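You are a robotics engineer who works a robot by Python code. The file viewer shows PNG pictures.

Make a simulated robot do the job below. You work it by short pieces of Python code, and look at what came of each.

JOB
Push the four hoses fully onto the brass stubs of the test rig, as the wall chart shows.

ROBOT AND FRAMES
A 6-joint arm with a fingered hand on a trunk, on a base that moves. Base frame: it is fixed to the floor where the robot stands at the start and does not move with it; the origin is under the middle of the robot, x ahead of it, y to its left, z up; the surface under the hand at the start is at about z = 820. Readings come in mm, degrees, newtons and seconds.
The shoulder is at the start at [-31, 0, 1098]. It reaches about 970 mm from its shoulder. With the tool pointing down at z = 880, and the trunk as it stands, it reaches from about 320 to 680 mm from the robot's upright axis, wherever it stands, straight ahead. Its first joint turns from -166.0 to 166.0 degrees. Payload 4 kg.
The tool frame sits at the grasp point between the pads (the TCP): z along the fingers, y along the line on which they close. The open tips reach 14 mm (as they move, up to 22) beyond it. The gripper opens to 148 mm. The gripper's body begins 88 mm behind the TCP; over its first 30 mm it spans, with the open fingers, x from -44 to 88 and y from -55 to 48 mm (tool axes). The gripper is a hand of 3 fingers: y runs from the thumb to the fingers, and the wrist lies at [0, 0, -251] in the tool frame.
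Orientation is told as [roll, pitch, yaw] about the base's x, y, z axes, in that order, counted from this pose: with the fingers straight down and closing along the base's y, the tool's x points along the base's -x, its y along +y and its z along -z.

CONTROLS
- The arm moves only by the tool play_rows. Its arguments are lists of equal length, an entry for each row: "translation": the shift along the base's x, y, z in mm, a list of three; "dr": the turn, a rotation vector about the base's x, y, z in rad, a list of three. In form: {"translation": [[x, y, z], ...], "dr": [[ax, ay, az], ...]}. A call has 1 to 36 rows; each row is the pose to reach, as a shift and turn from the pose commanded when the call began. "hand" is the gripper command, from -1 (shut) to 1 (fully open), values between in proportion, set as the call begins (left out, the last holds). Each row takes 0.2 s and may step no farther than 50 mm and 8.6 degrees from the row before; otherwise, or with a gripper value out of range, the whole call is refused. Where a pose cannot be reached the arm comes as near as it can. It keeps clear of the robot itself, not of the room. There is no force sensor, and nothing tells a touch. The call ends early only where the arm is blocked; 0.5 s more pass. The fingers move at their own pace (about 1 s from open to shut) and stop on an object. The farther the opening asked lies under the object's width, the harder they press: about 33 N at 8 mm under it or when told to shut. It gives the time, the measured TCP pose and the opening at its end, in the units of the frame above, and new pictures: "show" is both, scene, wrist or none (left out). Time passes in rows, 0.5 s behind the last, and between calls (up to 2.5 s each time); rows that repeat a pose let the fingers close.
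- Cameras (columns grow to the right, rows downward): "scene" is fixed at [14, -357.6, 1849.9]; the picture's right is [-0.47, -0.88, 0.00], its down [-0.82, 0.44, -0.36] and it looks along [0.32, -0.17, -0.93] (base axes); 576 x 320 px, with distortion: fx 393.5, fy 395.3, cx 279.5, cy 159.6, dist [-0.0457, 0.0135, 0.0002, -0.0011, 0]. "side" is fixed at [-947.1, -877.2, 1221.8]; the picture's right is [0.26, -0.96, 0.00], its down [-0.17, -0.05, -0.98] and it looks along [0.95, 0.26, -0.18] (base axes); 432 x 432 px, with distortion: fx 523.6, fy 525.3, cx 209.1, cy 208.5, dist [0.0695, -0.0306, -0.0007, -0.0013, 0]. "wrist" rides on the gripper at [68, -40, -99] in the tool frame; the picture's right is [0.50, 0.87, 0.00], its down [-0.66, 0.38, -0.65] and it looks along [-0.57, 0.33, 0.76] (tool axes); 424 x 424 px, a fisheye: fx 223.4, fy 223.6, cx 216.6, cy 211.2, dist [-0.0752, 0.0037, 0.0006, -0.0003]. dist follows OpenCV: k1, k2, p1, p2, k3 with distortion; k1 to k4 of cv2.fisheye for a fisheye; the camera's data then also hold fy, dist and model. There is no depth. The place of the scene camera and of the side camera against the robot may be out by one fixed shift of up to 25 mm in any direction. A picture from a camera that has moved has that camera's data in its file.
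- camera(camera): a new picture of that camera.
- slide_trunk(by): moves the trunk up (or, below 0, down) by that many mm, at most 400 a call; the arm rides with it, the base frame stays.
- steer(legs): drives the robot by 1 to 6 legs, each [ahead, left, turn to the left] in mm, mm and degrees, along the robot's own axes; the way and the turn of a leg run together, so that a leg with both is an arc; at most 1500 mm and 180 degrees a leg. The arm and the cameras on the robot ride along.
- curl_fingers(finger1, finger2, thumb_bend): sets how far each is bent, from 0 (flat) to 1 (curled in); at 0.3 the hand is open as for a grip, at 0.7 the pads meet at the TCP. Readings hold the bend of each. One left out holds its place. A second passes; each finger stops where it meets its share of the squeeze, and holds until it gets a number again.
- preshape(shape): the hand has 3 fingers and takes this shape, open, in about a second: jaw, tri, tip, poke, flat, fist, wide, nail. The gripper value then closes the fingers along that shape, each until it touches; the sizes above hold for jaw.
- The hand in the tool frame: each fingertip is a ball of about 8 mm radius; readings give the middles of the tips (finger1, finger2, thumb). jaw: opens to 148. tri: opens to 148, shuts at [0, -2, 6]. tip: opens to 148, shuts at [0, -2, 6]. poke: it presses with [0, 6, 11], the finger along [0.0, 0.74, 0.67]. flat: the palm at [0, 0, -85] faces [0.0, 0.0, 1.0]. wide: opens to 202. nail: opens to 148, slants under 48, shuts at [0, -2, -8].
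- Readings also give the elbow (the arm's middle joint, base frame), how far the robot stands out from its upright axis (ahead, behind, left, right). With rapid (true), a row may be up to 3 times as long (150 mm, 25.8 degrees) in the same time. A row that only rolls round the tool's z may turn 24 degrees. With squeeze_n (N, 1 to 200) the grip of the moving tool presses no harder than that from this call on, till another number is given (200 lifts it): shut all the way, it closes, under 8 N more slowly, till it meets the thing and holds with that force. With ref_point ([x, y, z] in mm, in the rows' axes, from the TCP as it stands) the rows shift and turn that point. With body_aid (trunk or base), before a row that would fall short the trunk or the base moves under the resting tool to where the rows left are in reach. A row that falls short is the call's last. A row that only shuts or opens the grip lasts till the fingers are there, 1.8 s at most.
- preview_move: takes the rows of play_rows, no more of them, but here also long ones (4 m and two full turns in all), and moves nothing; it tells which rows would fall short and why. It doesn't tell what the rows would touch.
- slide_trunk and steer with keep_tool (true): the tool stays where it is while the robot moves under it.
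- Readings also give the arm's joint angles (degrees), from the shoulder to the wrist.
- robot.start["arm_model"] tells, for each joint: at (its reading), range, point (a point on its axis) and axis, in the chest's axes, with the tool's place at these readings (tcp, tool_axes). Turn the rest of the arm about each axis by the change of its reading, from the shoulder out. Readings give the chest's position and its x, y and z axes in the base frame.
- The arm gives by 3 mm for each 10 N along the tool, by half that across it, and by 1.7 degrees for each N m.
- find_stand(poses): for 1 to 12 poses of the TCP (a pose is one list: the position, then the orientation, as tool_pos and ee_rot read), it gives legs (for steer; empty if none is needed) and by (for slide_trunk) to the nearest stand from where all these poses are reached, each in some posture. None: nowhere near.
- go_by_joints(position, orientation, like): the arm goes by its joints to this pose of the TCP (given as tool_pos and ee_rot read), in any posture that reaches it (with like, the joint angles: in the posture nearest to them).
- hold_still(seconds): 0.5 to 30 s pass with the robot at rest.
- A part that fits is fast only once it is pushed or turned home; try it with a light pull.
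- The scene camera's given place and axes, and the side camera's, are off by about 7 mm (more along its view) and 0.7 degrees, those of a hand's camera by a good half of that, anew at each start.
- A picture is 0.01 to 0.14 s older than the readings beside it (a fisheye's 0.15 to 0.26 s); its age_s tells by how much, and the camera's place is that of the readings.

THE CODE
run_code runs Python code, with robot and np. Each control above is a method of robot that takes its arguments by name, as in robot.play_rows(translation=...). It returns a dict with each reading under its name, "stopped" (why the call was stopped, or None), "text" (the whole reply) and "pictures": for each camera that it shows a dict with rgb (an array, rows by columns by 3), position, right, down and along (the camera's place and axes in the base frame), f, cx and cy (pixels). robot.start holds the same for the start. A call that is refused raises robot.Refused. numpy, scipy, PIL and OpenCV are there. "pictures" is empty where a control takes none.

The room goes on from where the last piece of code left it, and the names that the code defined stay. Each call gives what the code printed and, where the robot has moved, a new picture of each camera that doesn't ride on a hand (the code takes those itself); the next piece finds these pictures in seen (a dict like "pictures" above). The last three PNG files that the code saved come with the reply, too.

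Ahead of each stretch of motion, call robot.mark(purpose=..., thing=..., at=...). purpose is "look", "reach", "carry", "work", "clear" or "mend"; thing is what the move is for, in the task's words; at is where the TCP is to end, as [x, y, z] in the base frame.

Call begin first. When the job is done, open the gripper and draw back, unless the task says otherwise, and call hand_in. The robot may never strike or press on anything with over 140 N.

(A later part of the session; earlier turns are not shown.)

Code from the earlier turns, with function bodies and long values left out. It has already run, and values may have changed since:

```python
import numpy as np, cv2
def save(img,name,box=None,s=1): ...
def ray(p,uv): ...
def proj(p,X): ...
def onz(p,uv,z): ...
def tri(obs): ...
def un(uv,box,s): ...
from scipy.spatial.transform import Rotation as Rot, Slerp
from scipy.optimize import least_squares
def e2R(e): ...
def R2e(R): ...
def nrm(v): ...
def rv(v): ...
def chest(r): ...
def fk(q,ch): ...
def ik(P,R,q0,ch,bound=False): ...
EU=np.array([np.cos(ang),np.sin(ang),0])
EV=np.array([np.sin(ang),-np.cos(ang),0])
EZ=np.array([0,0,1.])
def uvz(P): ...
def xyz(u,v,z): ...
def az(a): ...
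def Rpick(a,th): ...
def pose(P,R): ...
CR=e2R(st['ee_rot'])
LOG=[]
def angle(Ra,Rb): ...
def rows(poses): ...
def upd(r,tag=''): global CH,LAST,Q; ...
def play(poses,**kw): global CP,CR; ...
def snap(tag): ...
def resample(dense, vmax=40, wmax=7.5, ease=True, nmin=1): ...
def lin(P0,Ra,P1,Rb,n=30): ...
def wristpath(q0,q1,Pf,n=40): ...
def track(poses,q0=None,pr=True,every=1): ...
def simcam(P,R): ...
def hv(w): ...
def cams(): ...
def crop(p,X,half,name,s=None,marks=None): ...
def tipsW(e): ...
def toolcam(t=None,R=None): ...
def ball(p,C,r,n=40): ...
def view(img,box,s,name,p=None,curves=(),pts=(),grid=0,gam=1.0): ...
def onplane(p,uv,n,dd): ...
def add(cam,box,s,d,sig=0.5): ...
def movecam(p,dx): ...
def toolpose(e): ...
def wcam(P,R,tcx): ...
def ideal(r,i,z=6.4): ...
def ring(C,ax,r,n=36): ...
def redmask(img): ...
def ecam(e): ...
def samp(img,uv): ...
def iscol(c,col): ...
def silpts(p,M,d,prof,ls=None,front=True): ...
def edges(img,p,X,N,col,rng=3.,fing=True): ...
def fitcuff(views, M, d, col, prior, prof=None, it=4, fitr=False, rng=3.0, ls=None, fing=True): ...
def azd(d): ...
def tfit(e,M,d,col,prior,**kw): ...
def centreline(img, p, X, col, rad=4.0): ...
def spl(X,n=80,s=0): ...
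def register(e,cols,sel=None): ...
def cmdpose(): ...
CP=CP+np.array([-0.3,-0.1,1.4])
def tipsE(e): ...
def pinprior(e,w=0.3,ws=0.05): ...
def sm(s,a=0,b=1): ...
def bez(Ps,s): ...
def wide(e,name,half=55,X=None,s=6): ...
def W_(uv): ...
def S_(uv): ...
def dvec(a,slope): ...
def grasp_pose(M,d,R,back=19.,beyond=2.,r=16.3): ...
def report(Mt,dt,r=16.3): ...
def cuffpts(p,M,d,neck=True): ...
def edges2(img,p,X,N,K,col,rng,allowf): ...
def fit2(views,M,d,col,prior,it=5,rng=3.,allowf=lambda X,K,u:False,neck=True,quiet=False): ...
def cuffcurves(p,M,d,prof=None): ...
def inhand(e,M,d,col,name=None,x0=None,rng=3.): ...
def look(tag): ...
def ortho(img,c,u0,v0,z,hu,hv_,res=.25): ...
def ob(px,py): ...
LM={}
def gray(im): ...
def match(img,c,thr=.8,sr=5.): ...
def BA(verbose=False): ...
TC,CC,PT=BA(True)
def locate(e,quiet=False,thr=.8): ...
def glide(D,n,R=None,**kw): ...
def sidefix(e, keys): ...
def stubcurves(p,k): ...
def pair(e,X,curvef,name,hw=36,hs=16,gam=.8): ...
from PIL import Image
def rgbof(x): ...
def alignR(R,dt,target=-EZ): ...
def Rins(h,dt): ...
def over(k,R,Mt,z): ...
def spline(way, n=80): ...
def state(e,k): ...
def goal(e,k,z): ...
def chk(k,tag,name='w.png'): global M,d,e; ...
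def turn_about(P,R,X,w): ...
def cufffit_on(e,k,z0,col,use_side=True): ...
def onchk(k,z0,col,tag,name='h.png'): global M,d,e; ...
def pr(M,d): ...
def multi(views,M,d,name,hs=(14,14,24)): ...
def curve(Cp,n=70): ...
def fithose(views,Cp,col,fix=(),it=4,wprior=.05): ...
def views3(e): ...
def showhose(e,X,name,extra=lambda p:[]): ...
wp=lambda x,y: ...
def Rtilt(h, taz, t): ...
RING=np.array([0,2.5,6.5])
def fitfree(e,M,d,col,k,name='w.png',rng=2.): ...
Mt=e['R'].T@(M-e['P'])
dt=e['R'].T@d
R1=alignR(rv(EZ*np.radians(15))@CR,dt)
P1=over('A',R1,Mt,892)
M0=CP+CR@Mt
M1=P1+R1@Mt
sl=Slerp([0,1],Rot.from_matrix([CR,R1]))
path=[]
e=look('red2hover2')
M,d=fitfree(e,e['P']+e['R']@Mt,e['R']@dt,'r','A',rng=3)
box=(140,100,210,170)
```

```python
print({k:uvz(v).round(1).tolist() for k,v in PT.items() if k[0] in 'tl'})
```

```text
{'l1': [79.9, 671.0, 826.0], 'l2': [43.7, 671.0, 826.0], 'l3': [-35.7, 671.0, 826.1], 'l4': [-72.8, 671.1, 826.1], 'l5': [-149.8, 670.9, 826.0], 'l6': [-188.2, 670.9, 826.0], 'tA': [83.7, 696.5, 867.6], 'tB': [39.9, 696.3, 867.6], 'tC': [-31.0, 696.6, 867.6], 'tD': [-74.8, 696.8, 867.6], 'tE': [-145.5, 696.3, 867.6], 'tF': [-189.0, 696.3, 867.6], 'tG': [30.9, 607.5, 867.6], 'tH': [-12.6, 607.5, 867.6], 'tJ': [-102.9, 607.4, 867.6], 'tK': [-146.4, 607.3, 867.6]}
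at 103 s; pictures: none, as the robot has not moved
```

```python
def BA2(ids):
    obs=[]
    for i in ids:
        ee=LOG[i]
        if 'mm' not in ee: 
            try: locate(ee,quiet=True)
            except Exception: continue
        if len(ee['mm'])>=3: obs.append(i)
    names=[k for k in PT if k[0] in 'tl' and k in LM]; ni={k:j for j,k in enumerate(names)}
    X0=np.array([PT[k] for k in names]); TP=[toolpose(LOG[i]) for i in obs]; n0=6*len(obs)
    til=np.array([k[0]=='t' for k in names])
    def f(x):
        X=X0+x[n0:].reshape(-1,3); r=[]
        for j,i in enumerate(obs):
            d=x[6*j:6*j+6]; c=wcam(TP[j][0]+d[:3],rv(np.radians(d[3:]))@TP[j][1],TC); mm=LOG[i]['mm']
            r.append(((proj(c,X[[ni[k] for k in mm]])-np.array([v[0] for v in mm.values()]))/.3).ravel()); r.append(d/[1.5,1.5,1.5,.12,.12,.12])
        r+=[(X[til,2]-X[til,2].mean())/.05,(X[~til,2]-X[~til,2].mean())/.1,(X[til]-X0[til]).mean(0)/.02,(X-X0).ravel()/5]
        return np.concatenate(r)
    s=least_squares(f,np.zeros(n0+X0.size),loss='soft_l1'); X=X0+s.x[n0:].reshape(-1,3)
    print(obs,'cost %.0f -> n %d'%(s.cost,len(s.fun)))
    print({i:uvz(s.x[6*j:6*j+3]).round(1).tolist() for j,i in enumerate(obs)})
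    return dict(zip(names,X))
Xn=BA2(range(20,len(LOG)))
print({k:uvz(v).round(1).tolist() for k,v in Xn.items()})
```

```text
[29, 30, 31, 32, 33, 34, 35, 36, 37, 38, 39, 40, 41, 42, 43, 44, 45, 46, 47, 48, 49, 50, 51, 52, 53, 54, 58] cost 44 -> n 781
{29: [0.4, -0.3, -0.4], 30: [-0.0, -1.0, -1.4], 31: [0.2, -1.8, -1.5], 32: [0.2, -1.8, -1.5], 33: [0.0, -1.7, -0.9], 34: [-0.2, -1.7, -0.9], 35: [0.1, -1.5, -1.4], 36: [1.6, -1.0, -0.8], 37: [0.0, -1.4, -0.3], 38: [0.2, -1.4, -0.5], 39: [4.0, -0.7, 0.8], 40: [4.0, -0.7, 0.8], 41: [-0.2, -2.3, 1.2], 42: [-0.2, -2.3, 1.2], 43: [-1.5, -1.7, 1.3], 44: [0.1, -1.0, 0.2], 45: [-0.3, -1.0, -0.2], 46: [-0.5, -0.7, -0.7], 47: [-0.3, -1.5, 1.0], 48: [-0.1, -0.9, 0.2], 49: [0.0, -0.7, 0.3], 50: [-0.3, -1.4, -0.2], 51: [-0.1, -1.6, 0.2], 52: [-0.0, -0.8, -0.1], 53: [0.3, -0.8, 0.2], 54: [-5.8, -1.4, 0.5], 58: [-0.9, -1.3, 1.0]}
{'l1': [79.3, 670.2, 827.7], 'l2': [43.6, 670.1, 827.7], 'l3': [-35.1, 670.2, 827.7], 'l4': [-71.8, 670.2, 827.7], 'l5': [-148.2, 670.2, 827.7], 'l6': [-186.3, 670.3, 827.7], 'tA': [83.2, 697.1, 867.6], 'tB': [39.8, 696.2, 867.6], 'tC': [-30.9, 696.4, 867.6], 'tD': [-74.5, 696.6, 867.6], 'tE': [-145.1, 696.1, 867.6], 'tF': [-188.9, 696.3, 867.6], 'tG': [30.6, 607.7, 867.6], 'tH': [-12.7, 607.4, 867.6], 'tJ': [-102.7, 607.3, 867.6], 'tK': [-146.3, 607.5, 867.6]}
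at 103 s; pictures: none, as the robot has not moved
```

```python
PT.update(Xn)
def locate(e,quiet=False,thr=.75):
    P,R=toolpose(e); P=P+xyz(0,-1.1,0); x=np.zeros(6)
    cam=lambda x:wcam(P+x[:3],rv(np.radians(x[3:]))@R,TC)
    for it in range(2):
        mm=match(e['p']['rgb'],cam(x),thr)
        if not mm: break
        X=np.array([PT[k] for k in mm]); U=np.array([v[0] for v in mm.values()]); W=np.array([.25 if k[0]=='t' else .45 for k in mm])[:,None]
        s=least_squares(lambda x:np.r_[((proj(cam(x),X)-U)/W).ravel(),x[:3]/1.2,x[3:]/.12],x,loss='soft_l1'); x=s.x
    e['P'],e['R'],e['cam'],e['mm']=P+x[:3],rv(np.radians(x[3:]))@R,cam(x),mm
    if not quiet: print('locate',list(mm),'shift',np.round(x,2).tolist(),'res',np.round(np.abs(proj(cam(x),X)-U).max(),2) if mm else None,'vs cmd',uvz(e['P']-e['CP']))
    return e['cam']
locate(e)
M,d=fitfree(e,M,d,'r','A',rng=2)
u=proj(CC['S'],M); box=(int(u[0])-12,int(u[1])-12,int(u[0])+12,int(u[1])+12)
Image.fromarray(np.hstack([view(e['S']['rgb'],box,25,None,CC['S'],cuffcurves(CC['S'],M,d)+stubcurves(CC['S'],'A'),gam=.8),view(e['S']['rgb'],box,25,None,gam=.8)])).save('s.png')
print(uvz(ray(e['cam'],proj(e['cam'],M))*10))
```

```text
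locate ['tA', 'l1', 'l2', 'l3'] shift [-1.01, -0.21, 0.85, -0.03, 0.02, 0.03] res 0.43 vs cmd [-1.  -0.2  0.8]
fit2: [{'sil': 26, 'neck': 0, 'mouth': 15, 'b1': 8, 'b2': 15}, {'sil': 26, 'neck': 0, 'mouth': 0, 'b1': 0, 'b2': 15}] rms 0.19
mouth-stub [ 4.9  3.5 13.8] z 895.5 lean of top (u,v) deg [-9.1 -4.3]
[-6.8  0.4 -7.3]
at 103 s; pictures: w.png, s.png
```

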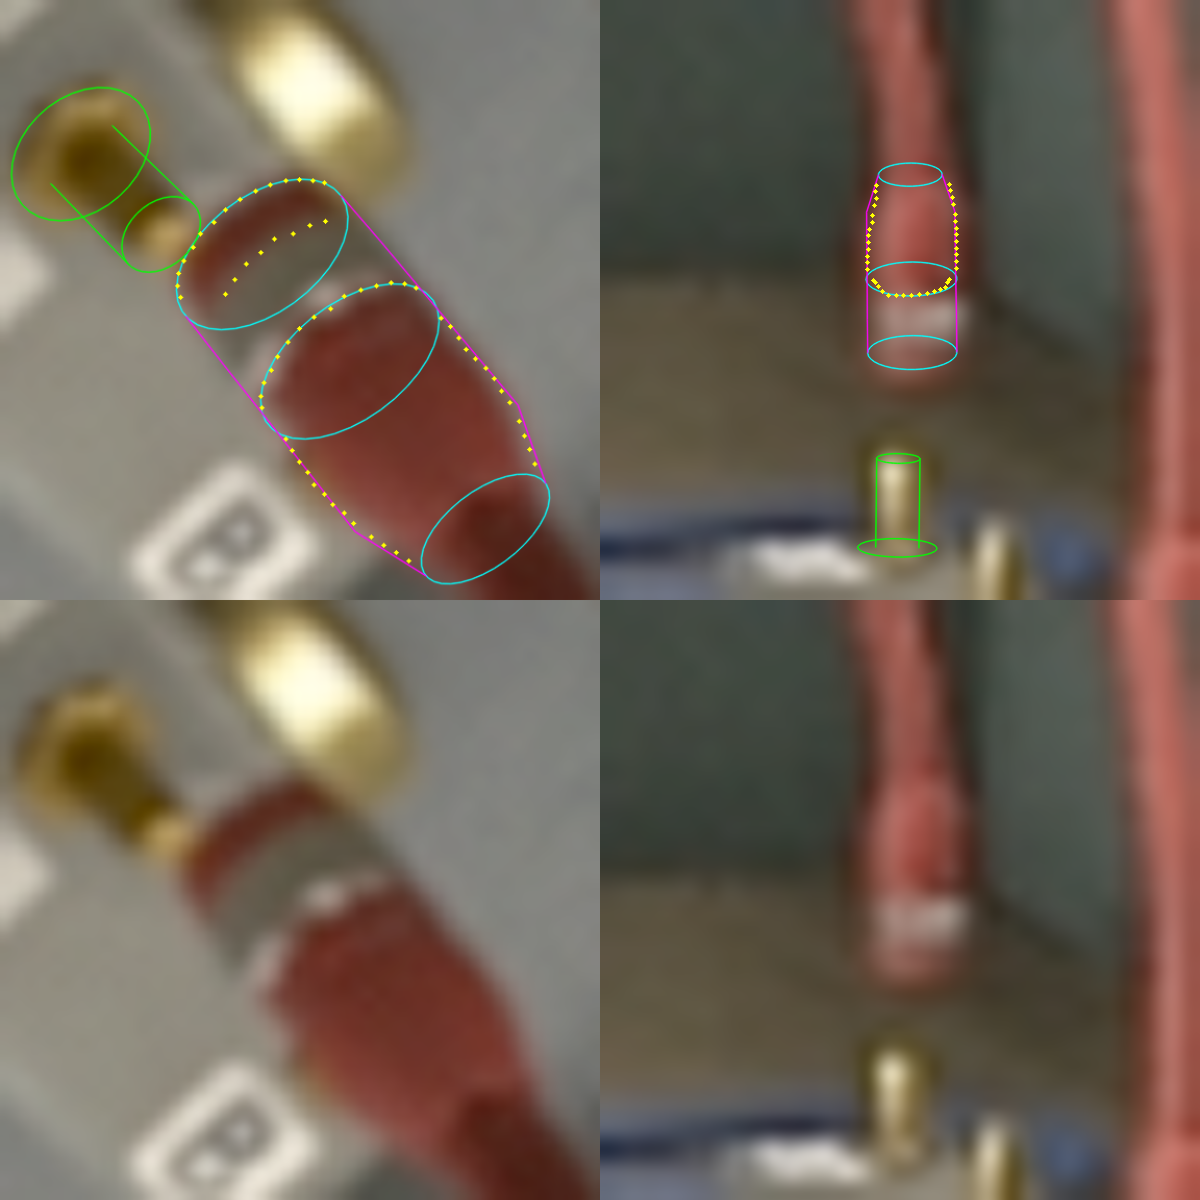

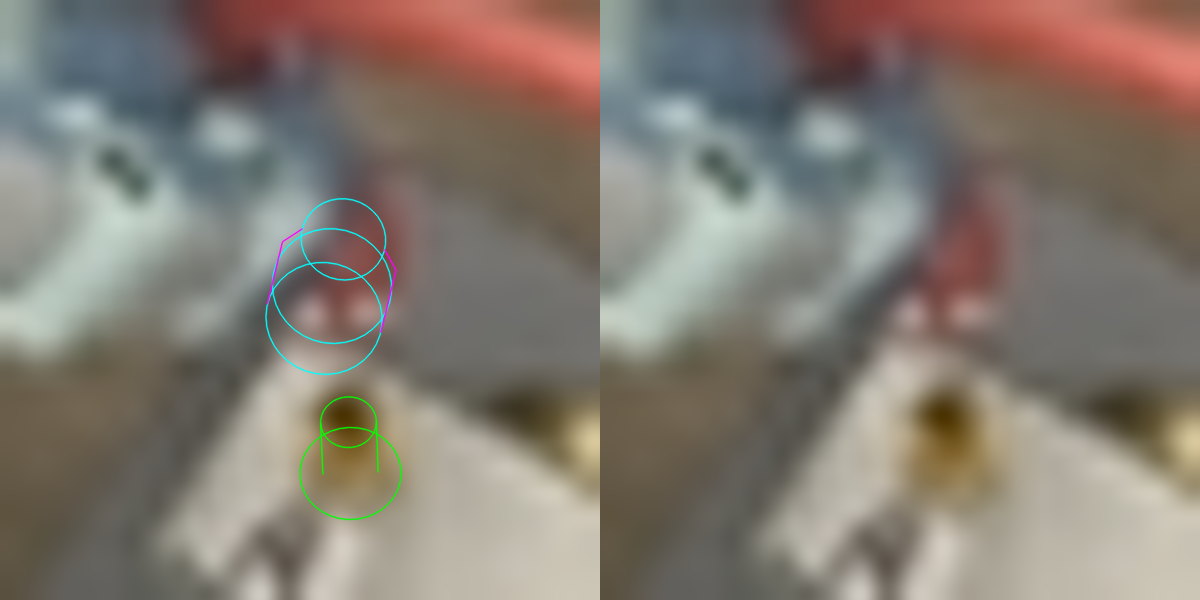

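```python
def fitshift(img,p,M,d,col):
    M=M.copy(); M0=M.copy(); r_=np.array(p['right']); dn=np.array(p['down'])
    for it in range(5):
        Xp,N,K=cuffpts(p,M,d,False); E=edges2(img,p,Xp,N,K,col,2.,lambda *a:False)
        s=least_squares(lambda x:[((proj(p,Xp[i]+r_*x[0]+dn*x[1])-q)@n) for i,q,n in E],[0,0],loss='soft_l1',f_scale=.3); M=M+r_*s.x[0]+dn*s.x[1]
    return (M-M0)@r_,(M-M0)@dn,{k:sum(K[i][0]==k for i,_,_ in E) for k in ('sil','mouth','b1','b2')}
MC=PT['C'].copy(); MC[2]=869.4
for i in (54,55,56,57,58): print(i,fitshift(LOG[i]['D']['rgb'],CC['D'],MC,-EZ,'r'))
u=proj(CC['D'],MC+[0,0,10]); box=(int(u[0])-10,int(u[1])-10,int(u[0])+10,int(u[1])+10)
u=proj(CC['D'],M+[0,0,10]); box2=(int(u[0])-10,int(u[1])-10,int(u[0])+10,int(u[1])+10)
im=e['D']['rgb'].astype(float); F=np.clip((im[...,0]-im[...,1])*3,0,255).astype(np.uint8); F=np.dstack([F]*3)
Image.fromarray(np.vstack([np.hstack([view(I,box,28,None,CC['D'],cuffcurves(CC['D'],MC,-EZ)),view(I,box2,28,None,CC['D'],cuffcurves(CC['D'],M,d))]) for I in (e['D']['rgb'],F)])).save('w.png')
```

```text
54 (np.float64(-0.26885032013014876), np.float64(-1.391674598665039), {'sil': 26, 'mouth': 4, 'b1': 0, 'b2': 15})
55 (np.float64(-0.2870968443343074), np.float64(-1.3806286967068881), {'sil': 26, 'mouth': 3, 'b1': 0, 'b2': 15})
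56 (np.float64(-0.2037186581769917), np.float64(-1.1723921109466033), {'sil': 26, 'mouth': 4, 'b1': 0, 'b2': 15})
57 (np.float64(-0.340880731021604), np.float64(-1.183946133785751), {'sil': 27, 'mouth': 5, 'b1': 0, 'b2': 15})
58 (np.float64(-0.24449783852998613), np.float64(-1.369686964743722), {'sil': 26, 'mouth': 4, 'b1': 0, 'b2': 15})
at 103 s; pictures: w.png
```

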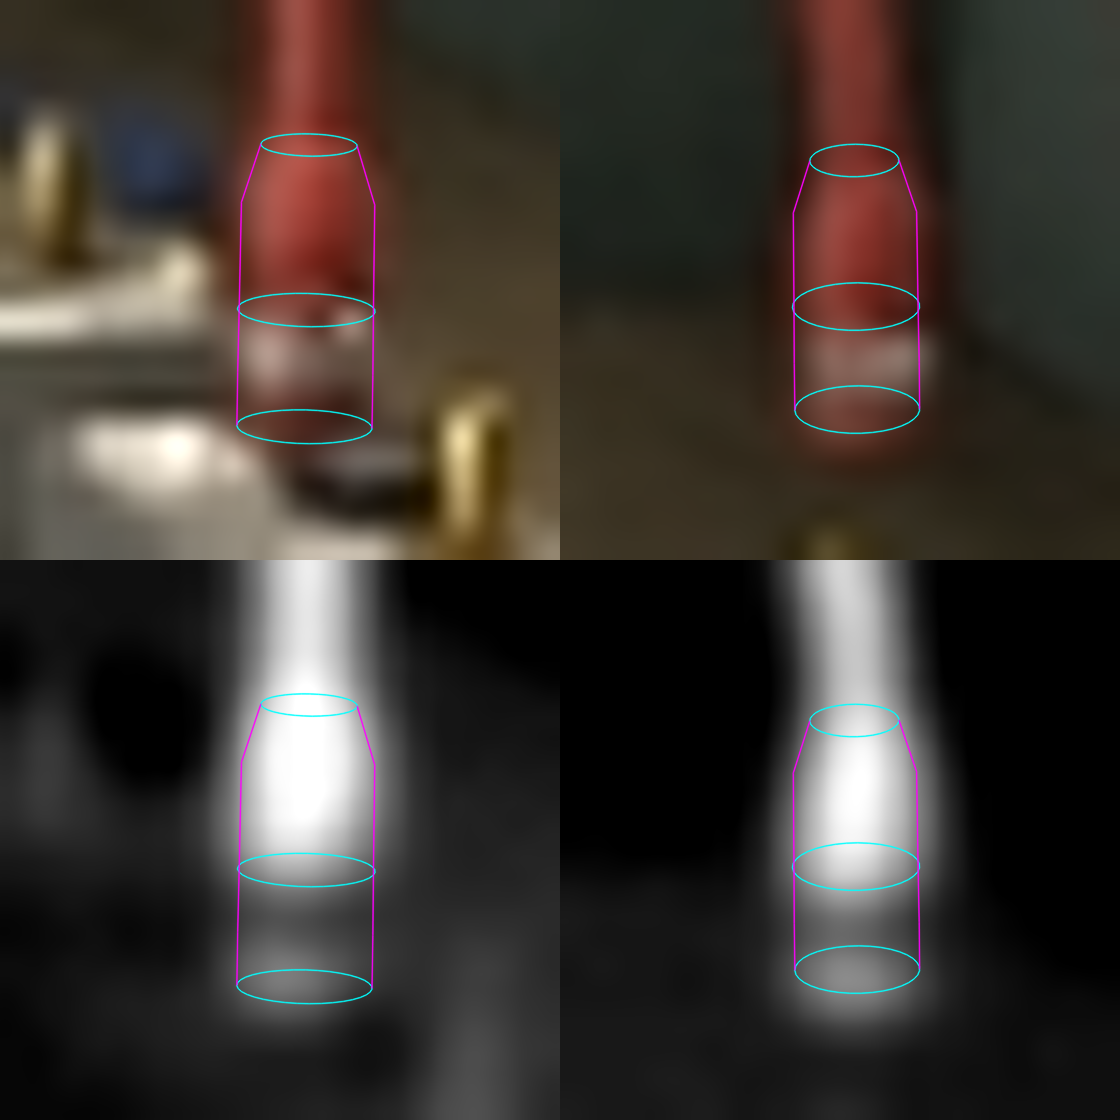

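```python
DB=dict(CC['D']); DB['position']=np.array(CC['D']['position'])+0.27*np.array(CC['D']['right'])+1.3*np.array(CC['D']['down'])
def fitfree(e,M,d,col,k,name='w.png',rng=2.,prior=lambda M,d:[0.]):
    M,d,E=fit2([(e['p']['rgb'],e['cam']),(e['D']['rgb'],DB)],M,d,col,prior,rng=rng,neck=False)
    print('mouth-stub',np.round(uvz(M)-uvz(PT[k]),1),'z %.1f'%M[2],'lean of top (u,v) deg',np.round(-np.degrees(np.arcsin([d@EU,d@EV])),1))
    ims=[]
    for (img,p),h,Ev in zip([(e['p']['rgb'],e['cam']),(e['D']['rgb'],CC['D'])],(25,15),E):
        u=proj(p,M-6*d); box=(int(u[0])-h,int(u[1])-h,int(u[0])+h,int(u[1])+h); s=600//(2*h)
        a=view(img,box,s,None,p,cuffcurves(p,M,d)+stubcurves(p,k),gam=.7)
        for j,q,n in Ev: cv2.circle(a,tuple(int(x) for x in np.round((q-box[:2]+.5)*s-.5)),2,(255,255,0),-1)
        ims.append(cv2.resize(np.vstack([a,view(img,box,s,None,gam=.7)]),(600,1200)))
    Image.fromarray(np.hstack(ims)).save(name)
    return M,d
M,d=fitfree(e,M,d,'r','A')
Mt=e['R'].T@(M-e['P']); dt=e['R'].T@d
D=PT['A']+[0,0,4.3]-M; print(uvz(D))
robot.mark(purpose='work',thing='red hose onto stub A',at=[float(x) for x in CP+D-[0,0,8]])
P0=CP.copy(); r=play([(P0+D*s,CR) for s in (.3,.75,1,1,1)])
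e=look('red2near'); locate(e)
M,d=fitfree(e,e['P']+e['R']@Mt,e['R']@dt,'r','A')
```

```text
fit2: [{'sil': 26, 'neck': 0, 'mouth': 15, 'b1': 8, 'b2': 15}, {'sil': 26, 'neck': 0, 'mouth': 0, 'b1': 0, 'b2': 15}] rms 0.17
mouth-stub [ 4.1  3.5 12.8] z 894.5 lean of top (u,v) deg [-9.7 -4.4]
[-4.1 -3.5 -8.5]
t=103.9 stop=None pos=[ 440.1 -549.7  954.1] err=[ 2.2 -1.3  0.1] rot_err=[-0.  -0.2  0. ] q=[ 38.5  51.1   0.   56.8 -36.1  59.5  99.8] w=0.2 bend=[0.69, 0.68, 0.7] tips=[[7.4, 5.2, 8.4], [-9.7, 4.2, 6.8], [-0.2, -4.1, 6.9]] chest=[-60.2, -1.2, 1102.1]
snap 59 red2near cam in tool [ 67.9 -38.1 -99.1]
locate ['tA', 'tF', 'l1', 'l2'] shift [-2.09, -0.22, 0.49, -0.01, 0.01, -0.14] res 0.16 vs cmd [-1.5  0.6  0.6]
fit2: [{'sil': 26, 'neck': 0, 'mouth': 13, 'b1': 9, 'b2': 15}, {'sil': 26, 'neck': 0, 'mouth': 0, 'b1': 0, 'b2': 15}] rms 0.20
mouth-stub [-1.4  0.4  3.6] z 885.3 lean of top (u,v) deg [-8.8 -3.9]
at 104 s; pictures: scene, side, w.png
```

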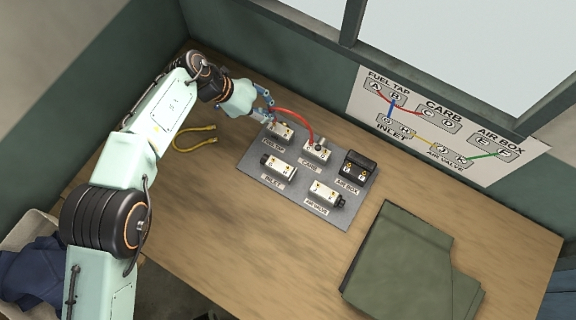

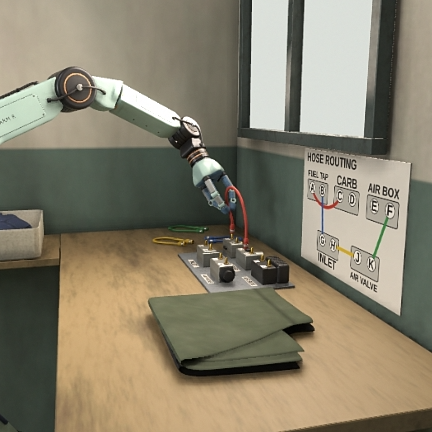

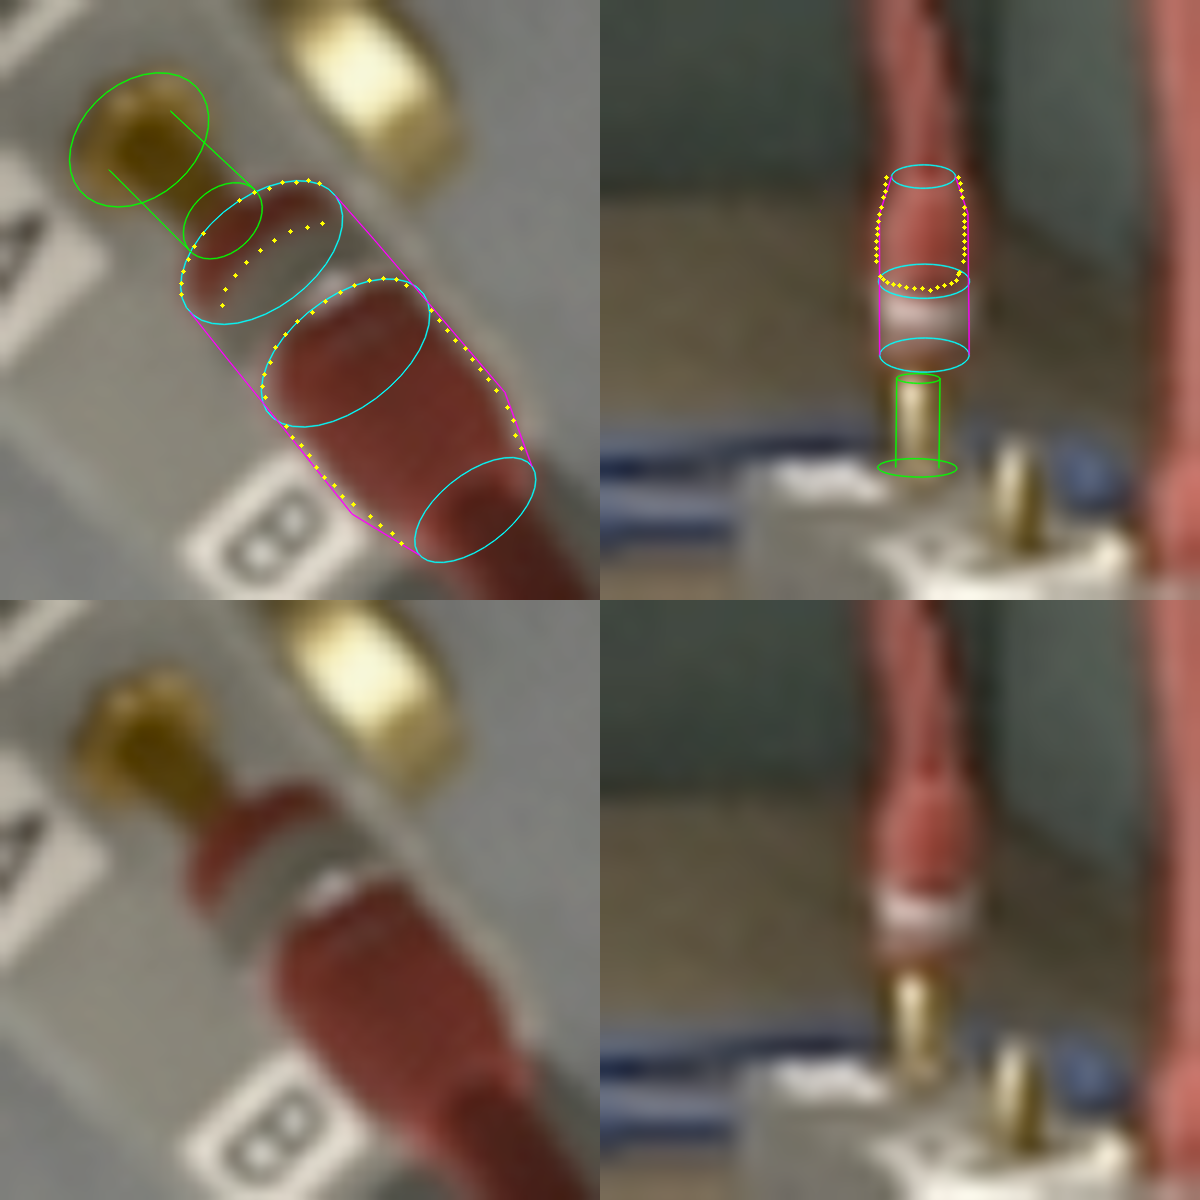

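```python
P0=CP.copy(); Mt=e['R'].T@(M-e['P']); dt=e['R'].T@d
r=play([(P0+xyz(*x),CR) for x in ((1.2,-.4,-.8),(1.3,-.4,-3),(2.2,0,-6.5),(3.5,.5,-9.5),(3.5,.5,-9.5),(3.5,.5,-9.5))])
e=look('red2on'); locate(e)
M,d=fitfree(e,PT['A']-[0,0,4],nrm(xyz(.08,.04,-1)),'r','A',rng=3)
```

```text
t=105.2 stop=None pos=[ 440.6 -547.6  946. ] err=[-0.5 -0.5  1.5] rot_err=[-0.  -0.2  0. ] q=[ 38.2  51.8   0.   56.9 -36.4  59.1 100.7] w=0.2 bend=[0.69, 0.68, 0.7] tips=[[7.4, 5.2, 8.4], [-9.7, 4.2, 6.8], [-0.2, -4.1, 6.9]] chest=[-60.4, -1.1, 1102.1]
snap 60 red2on cam in tool [ 68.2 -39.2 -98.7]
locate ['tA', 'tB', 'tF', 'l1', 'l2'] shift [-0.83, -0.23, 0.02, 0.01, -0.01, -0.06] res 0.14 vs cmd [-1.9 -0.6  1. ]
fit2: [{'sil': 28, 'neck': 0, 'mouth': 12, 'b1': 9, 'b2': 15}, {'sil': 26, 'neck': 0, 'mouth': 3, 'b1': 0, 'b2': 15}] rms 0.27
mouth-stub [-1.1 -0.2 -2. ] z 879.7 lean of top (u,v) deg [-16.3   0.1]
at 105 s; pictures: scene, side, w.png
```

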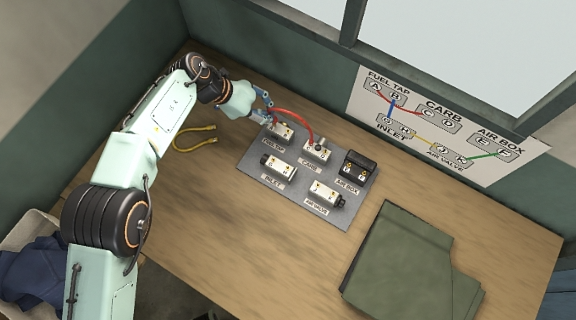

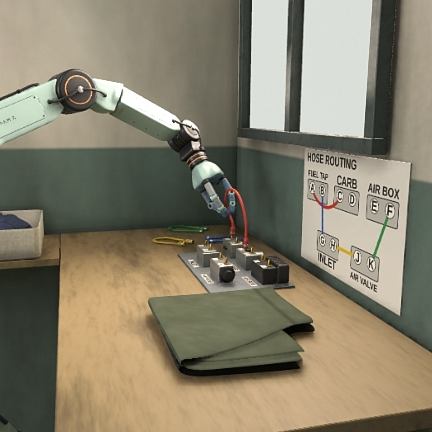

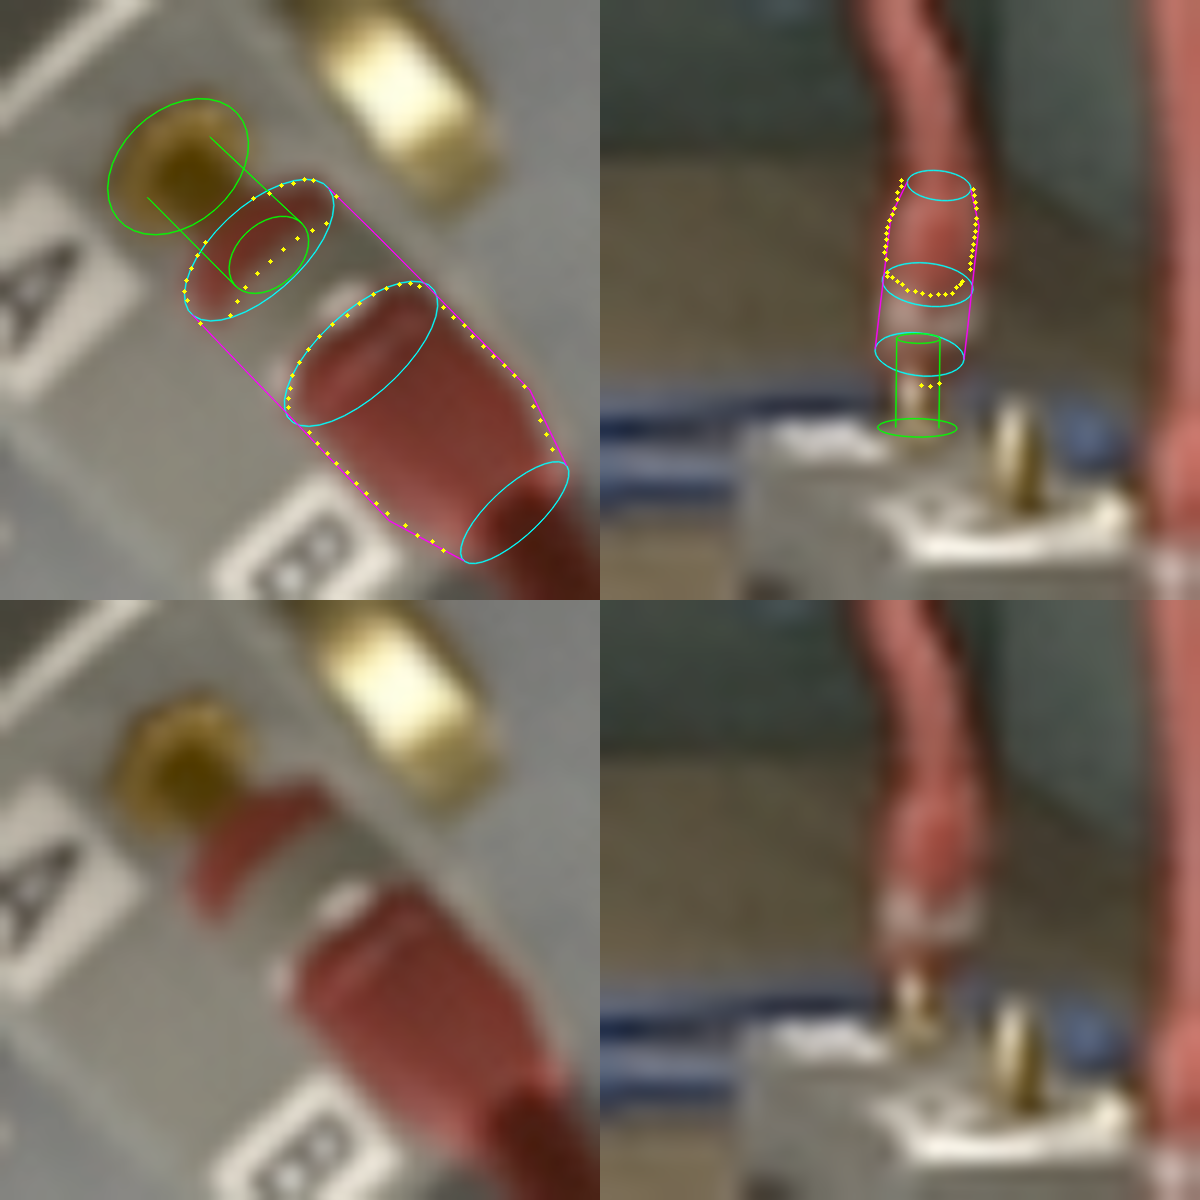

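```python
P0=CP.copy(); print('ring',uvz(e['P']+e['R']@RING)-uvz(PT['A']))
r=play([(P0+xyz(*x),CR) for x in ((3,0,-.6),(8,.3,-2.2),(11,.5,-4.5),(12,.5,-6),(12,.5,-6),(12,.5,-6))])
e=look('red2on2'); locate(e)
M,d=fitfree(e,PT['A']-[0,0,4],nrm(xyz(.08,.0,-1)),'r','A',rng=3)
wide(e,'s.png',half=30,X=xyz(84,705,910),s=10)
```

```text
ring [  4.4 -11.3  60.2]
t=106.5 stop=None pos=[ 452.  -542.2  939.7] err=[ 0.4 -0.9  1.2] rot_err=[-0.  -0.2  0. ] q=[ 37.1  53.1   0.   55.2 -36.5  60.  101.3] w=0.2 bend=[0.69, 0.68, 0.7] tips=[[7.4, 5.2, 8.4], [-9.7, 4.2, 6.8], [0.2, -4.3, 6.7]] chest=[-60.4, -1.0, 1102.1]
snap 61 red2on2 cam in tool [ 66.6 -39.6 -99.3]
locate ['tA', 'tF', 'l1', 'l2'] shift [-1.26, -0.08, 1.0, -0.03, 0.03, -0.1] res 0.17 vs cmd [-1.6 -1.2  1.6]
fit2: [{'sil': 26, 'neck': 0, 'mouth': 15, 'b1': 9, 'b2': 15}, {'sil': 26, 'neck': 0, 'mouth': 3, 'b1': 0, 'b2': 15}] rms 0.29
mouth-stub [-0.4 -0.1 -2.2] z 879.5 lean of top (u,v) deg [-11.4   4.7]
S box (242, 89) s 10
D box (200, 194) s 10
at 107 s; pictures: scene, side, w.png, s.png
```

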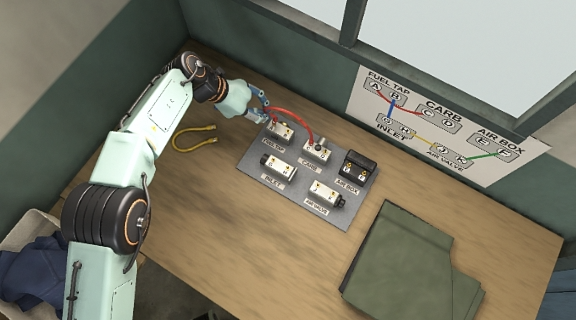

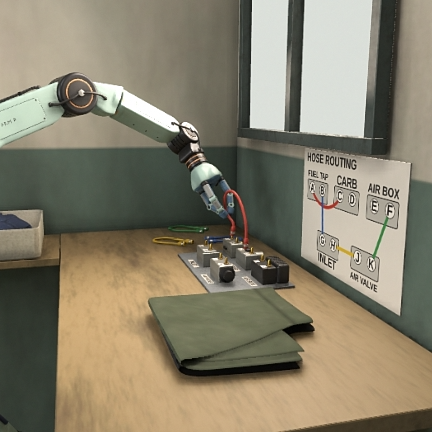

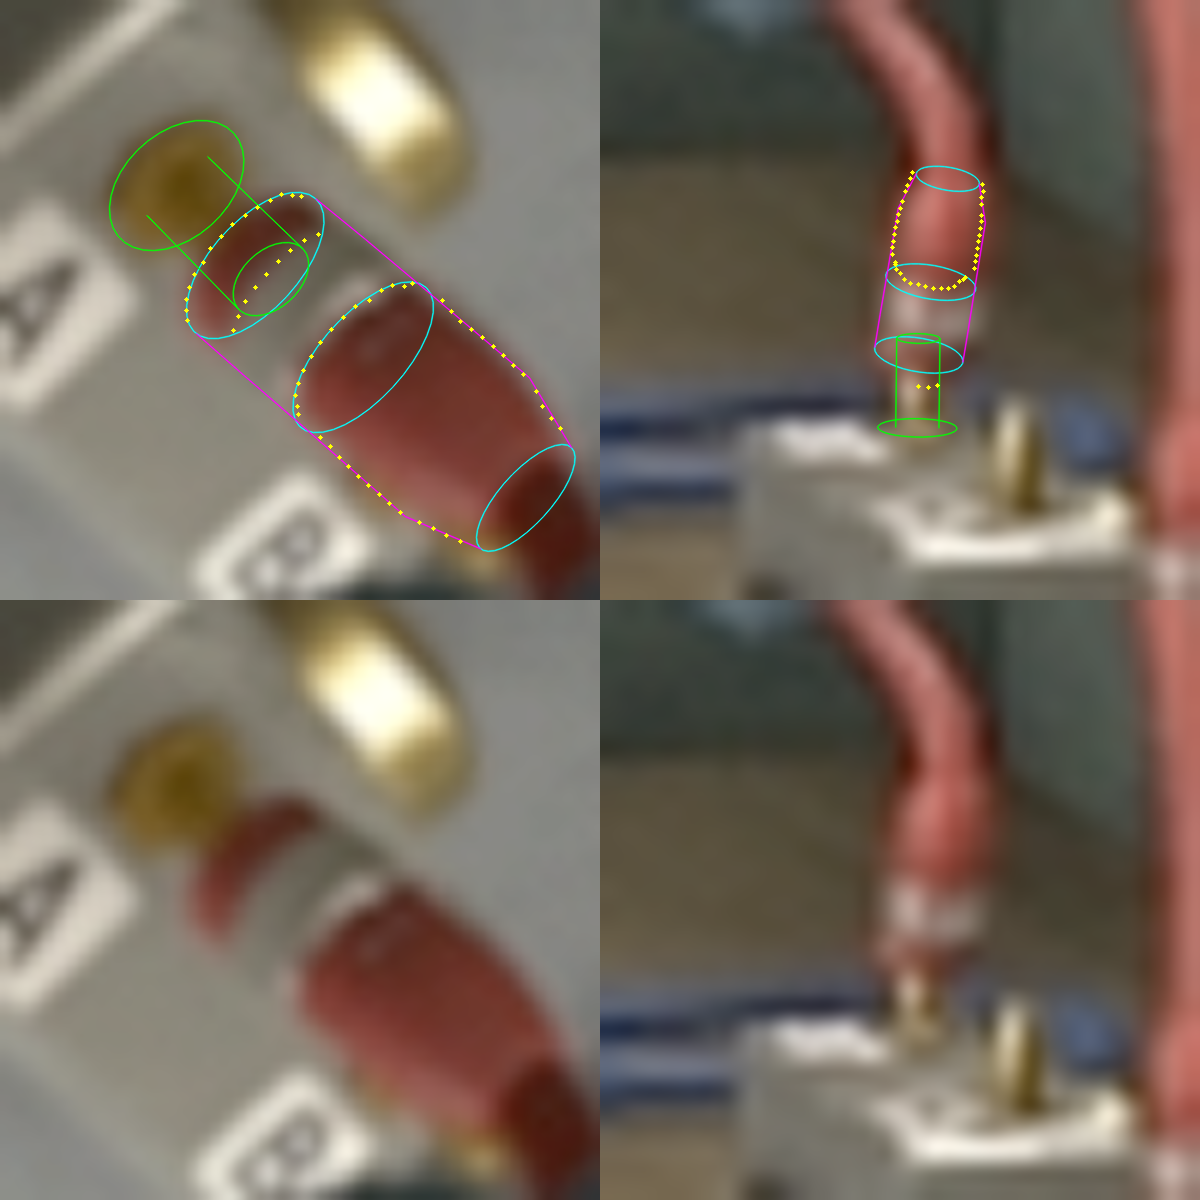

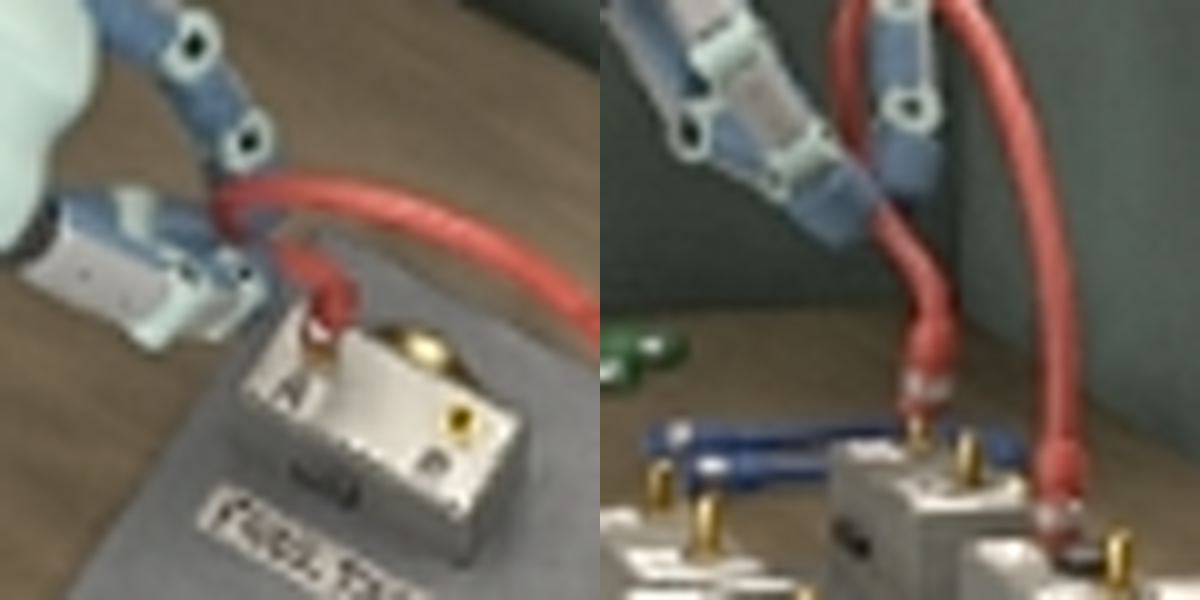

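```python
R2=Rtilt(48,82,19); sl=Slerp([0,1],Rot.from_matrix([CR,R2])); off=xyz(.6,.7,-.7)
ringp=lambda x,s:(PT['A']+xyz(*x)+off-sl(s).as_matrix()@RING,sl(s).as_matrix())
print(uvz(CP+CR@RING)-uvz(PT['A']),angle(CR,R2))
path=[ringp(x,s) for x,s in (((13,-9,54),.08),((7,-6,52),.3),((1,-3,46),.6),((-3,-1,37),.88),((-3,0,28),1),((-2.5,0,24.5),1),((-2.5,0,24.5),1),((-2.5,0,24.5),1))]
track(path,every=3)
r=play(path,hand=hv(11))
e=look('red2slide'); locate(e)
M,d=fitfree(e,PT['A']-[0,0,2],nrm(xyz(.12,.0,-1)),'r','A',rng=2)
wide(e,'s.png',half=30,X=xyz(84,705,910),s=10)
```

```text
[ 18.3 -10.2  53.2] 23.877073552641544
0 tcp [102.4 698.8 938.8] z [-4.7  3.5 -8.1] q [ 38.   52.9   0.   54.9 -34.5  59.8 100.4] e 0.0 wrist [ 220.9  610.2 1141.2] elb [ 111.3  299.3 1251.5]
3 tcp [ 85.4 707.5 923.3] z [-2.4  2.6 -9.3] q [ 45.   53.9   0.   51.5 -13.5  57.4  92.8] e 0.0 wrist [ 146.4  641.4 1157.3] elb [  73.9  314.1 1249.5]
6 tcp [ 85.7 708.7 911. ] z [-2.1  2.5 -9.5] q [ 45.8  55.    0.   51.2 -10.5  56.5  92.2] e 0.0 wrist [ 137.2  645.3 1148. ] elb [  69.7  317.9 1243.8]
7 tcp [ 85.7 708.7 911. ] z [-2.1  2.5 -9.5] q [ 45.8  55.    0.   51.2 -10.5  56.5  92.2] e 0.0 wrist [ 137.2  645.3 1148. ] elb [  69.7  317.9 1243.8]
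t=108.2 stop=None pos=[ 439.9 -563.4  911.9] err=[ 0.5 -0.8  0.9] rot_err=[-0.1  0.   0.1] q=[ 45.8  55.2   0.   50.8 -10.5  56.6  92. ] w=11.5 bend=[0.67, 0.67, 0.67] tips=[[11.5, 6.8, 6.3], [-12.2, 7.3, 5.4], [0.5, -13.1, 6.3]] chest=[-60.2, -1.2, 1102.1]
snap 62 red2slide cam in tool [ 67.8 -40.  -99. ]
locate ['tJ', 'l4'] shift [-0.46, 0.18, 0.92, -0.01, 0.03, -0.02] res 0.22 vs cmd [-0.2 -0.5  1.3]
fit2: [{'sil': 15, 'neck': 0, 'mouth': 1, 'b1': 4, 'b2': 9}, {'sil': 13, 'neck': 0, 'mouth': 0, 'b1': 0, 'b2': 15}] rms 0.24
mouth-stub [ 1.5  0.4 -1.7] z 880.0 lean of top (u,v) deg [-27.3  11.5]
S box (242, 89) s 10
D box (200, 194) s 10
at 108 s; pictures: scene, side, w.png, s.png
```

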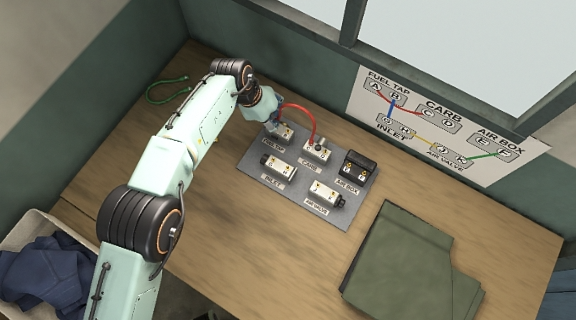

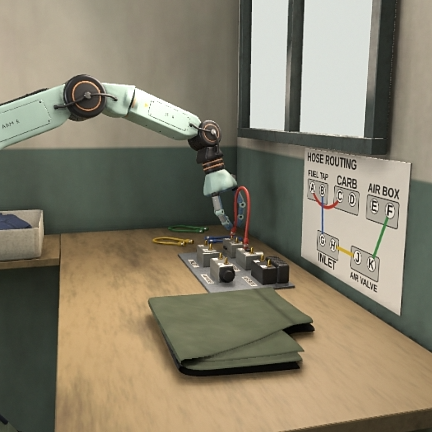

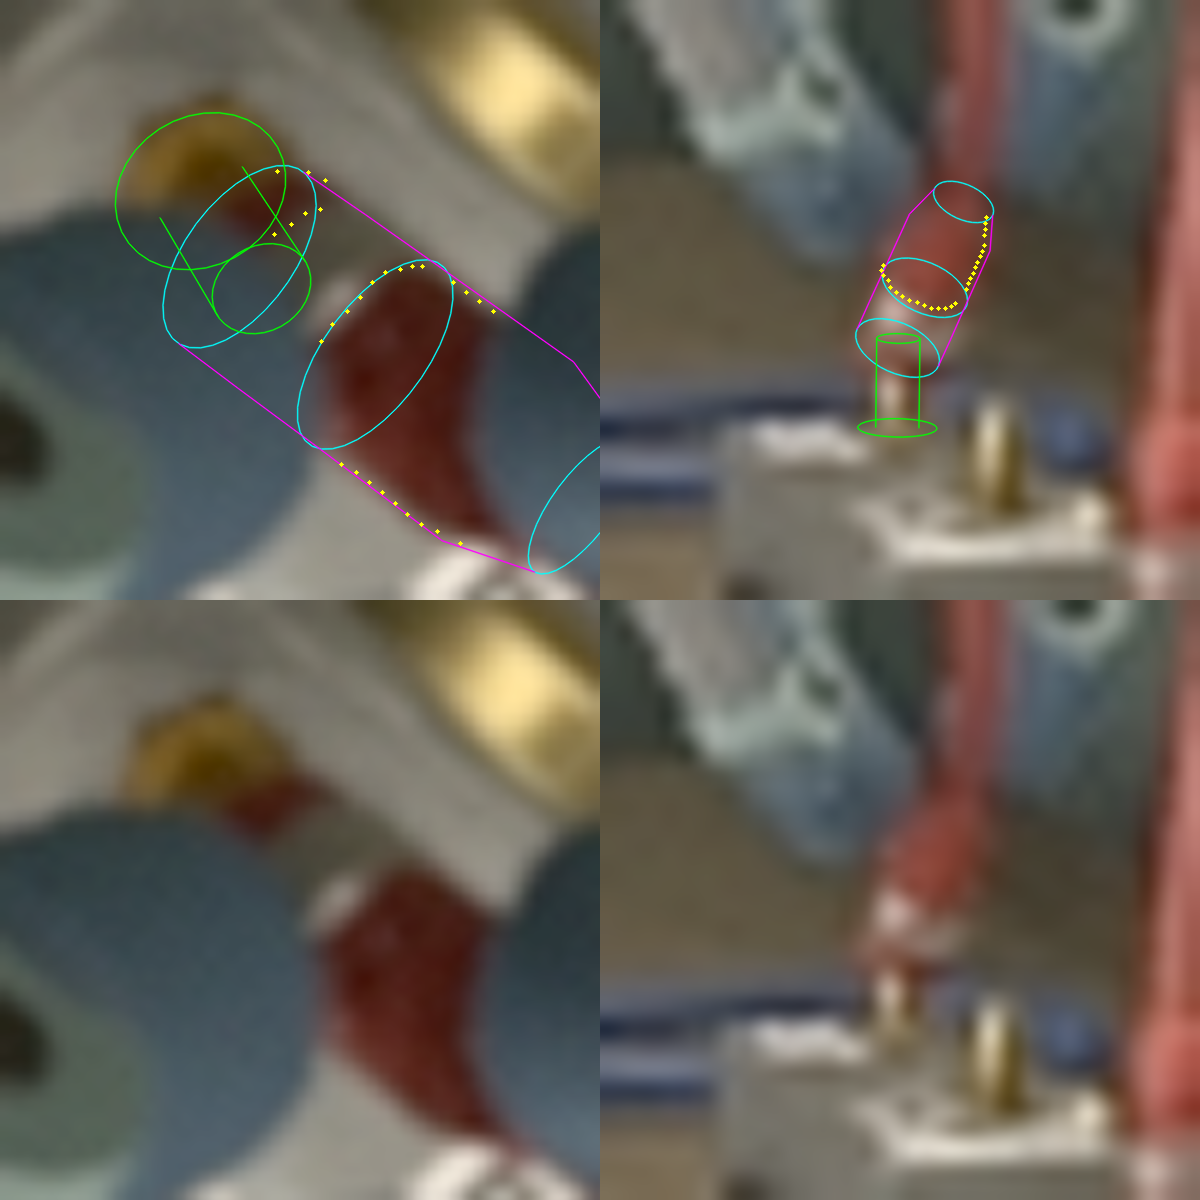

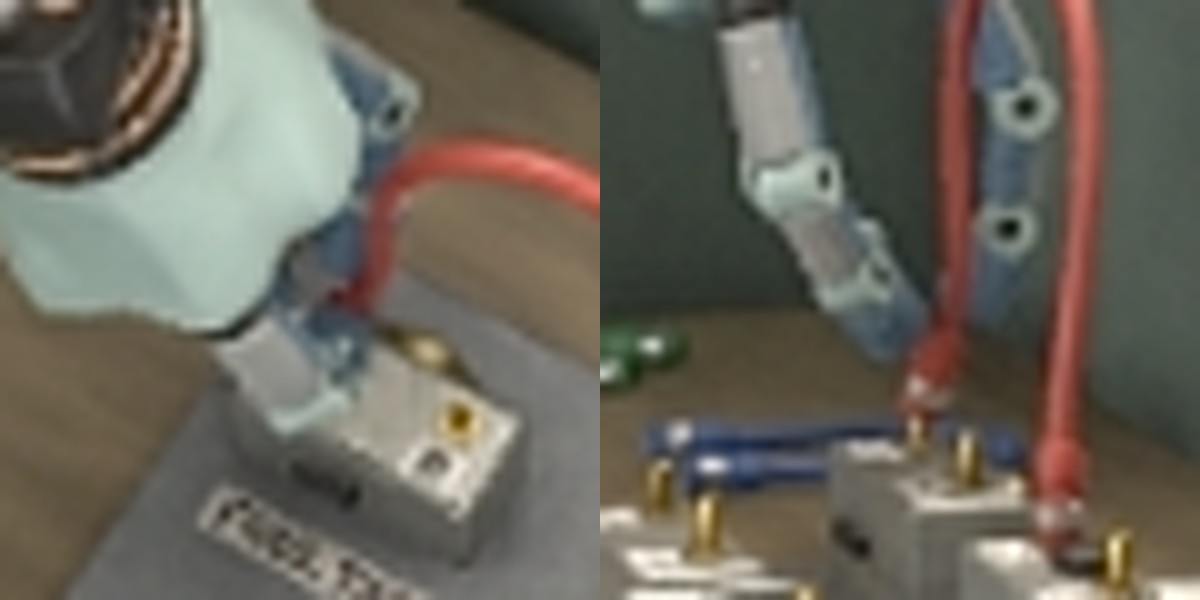

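```python
off=xyz(.2,.5,-1.)
rp=lambda x:(PT['A']+xyz(*x)+off-CR@RING,CR)
r=play([rp(x) for x in ((-5,2,28),(-10,5,30),(-12,6,30))],hand=hv(15))
r=play([rp(x) for x in ((-12,6,30),(-12,6,29.5),(-8,4,29),(-3,1.5,28),(0,0,26.5),(.5,0,25.5),(.5,0,25.5),(.5,0,25.5))],hand=hv(5))
e=look('red2upright'); locate(e)
M,d=fitfree(e,PT['A']-[0,0,2.5],nrm(xyz(.05,.0,-1)),'r','A',rng=2)
wide(e,'s.png',half=30,X=xyz(84,705,910),s=10)
```

```text
t=109.3 stop=None pos=[ 433.6 -573.5  916.4] err=[-0.3 -0.9  0.2] rot_err=[-0.1  0.1  0.1] q=[ 46.8  56.    0.   48.8 -10.   57.7  90.6] w=15.3 bend=[0.66, 0.66, 0.66] tips=[[13.2, 8.7, 6.2], [-13.2, 8.2, 6.4], [0.7, -14.4, 5.7]] chest=[-60.2, -1.1, 1102.1]
t=111.6 stop=None pos=[ 442.1 -561.8  913.1] err=[ 0.6 -0.8  1.4] rot_err=[-0.3  0.2  0.1] q=[ 45.6  55.1   0.   50.7 -10.7  56.8  92.2] w=7.8 bend=[0.7, 0.69, 0.68] tips=[[9.1, 4.1, 3.7], [-9.2, 5.1, 4.3], [-0.4, -9.3, 5.2]] chest=[-60.4, -1.0, 1102.0]
snap 63 red2upright cam in tool [  67.3  -37.6 -100.2]
locate ['tC', 'l4', 'l6'] shift [-1.21, 0.68, 0.78, -0.01, 0.0, 0.01] res 0.21 vs cmd [-1.5 -1.4  2.4]
fit2: [{'sil': 7, 'neck': 0, 'mouth': 0, 'b1': 6, 'b2': 1}, {'sil': 18, 'neck': 0, 'mouth': 14, 'b1': 0, 'b2': 14}] rms 0.35
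mouth-stub [17.6  4.8  5. ] z 886.7 lean of top (u,v) deg [-67.9 -17.9]
S box (242, 89) s 10
D box (200, 194) s 10
at 112 s; pictures: scene, side, w.png, s.png
```

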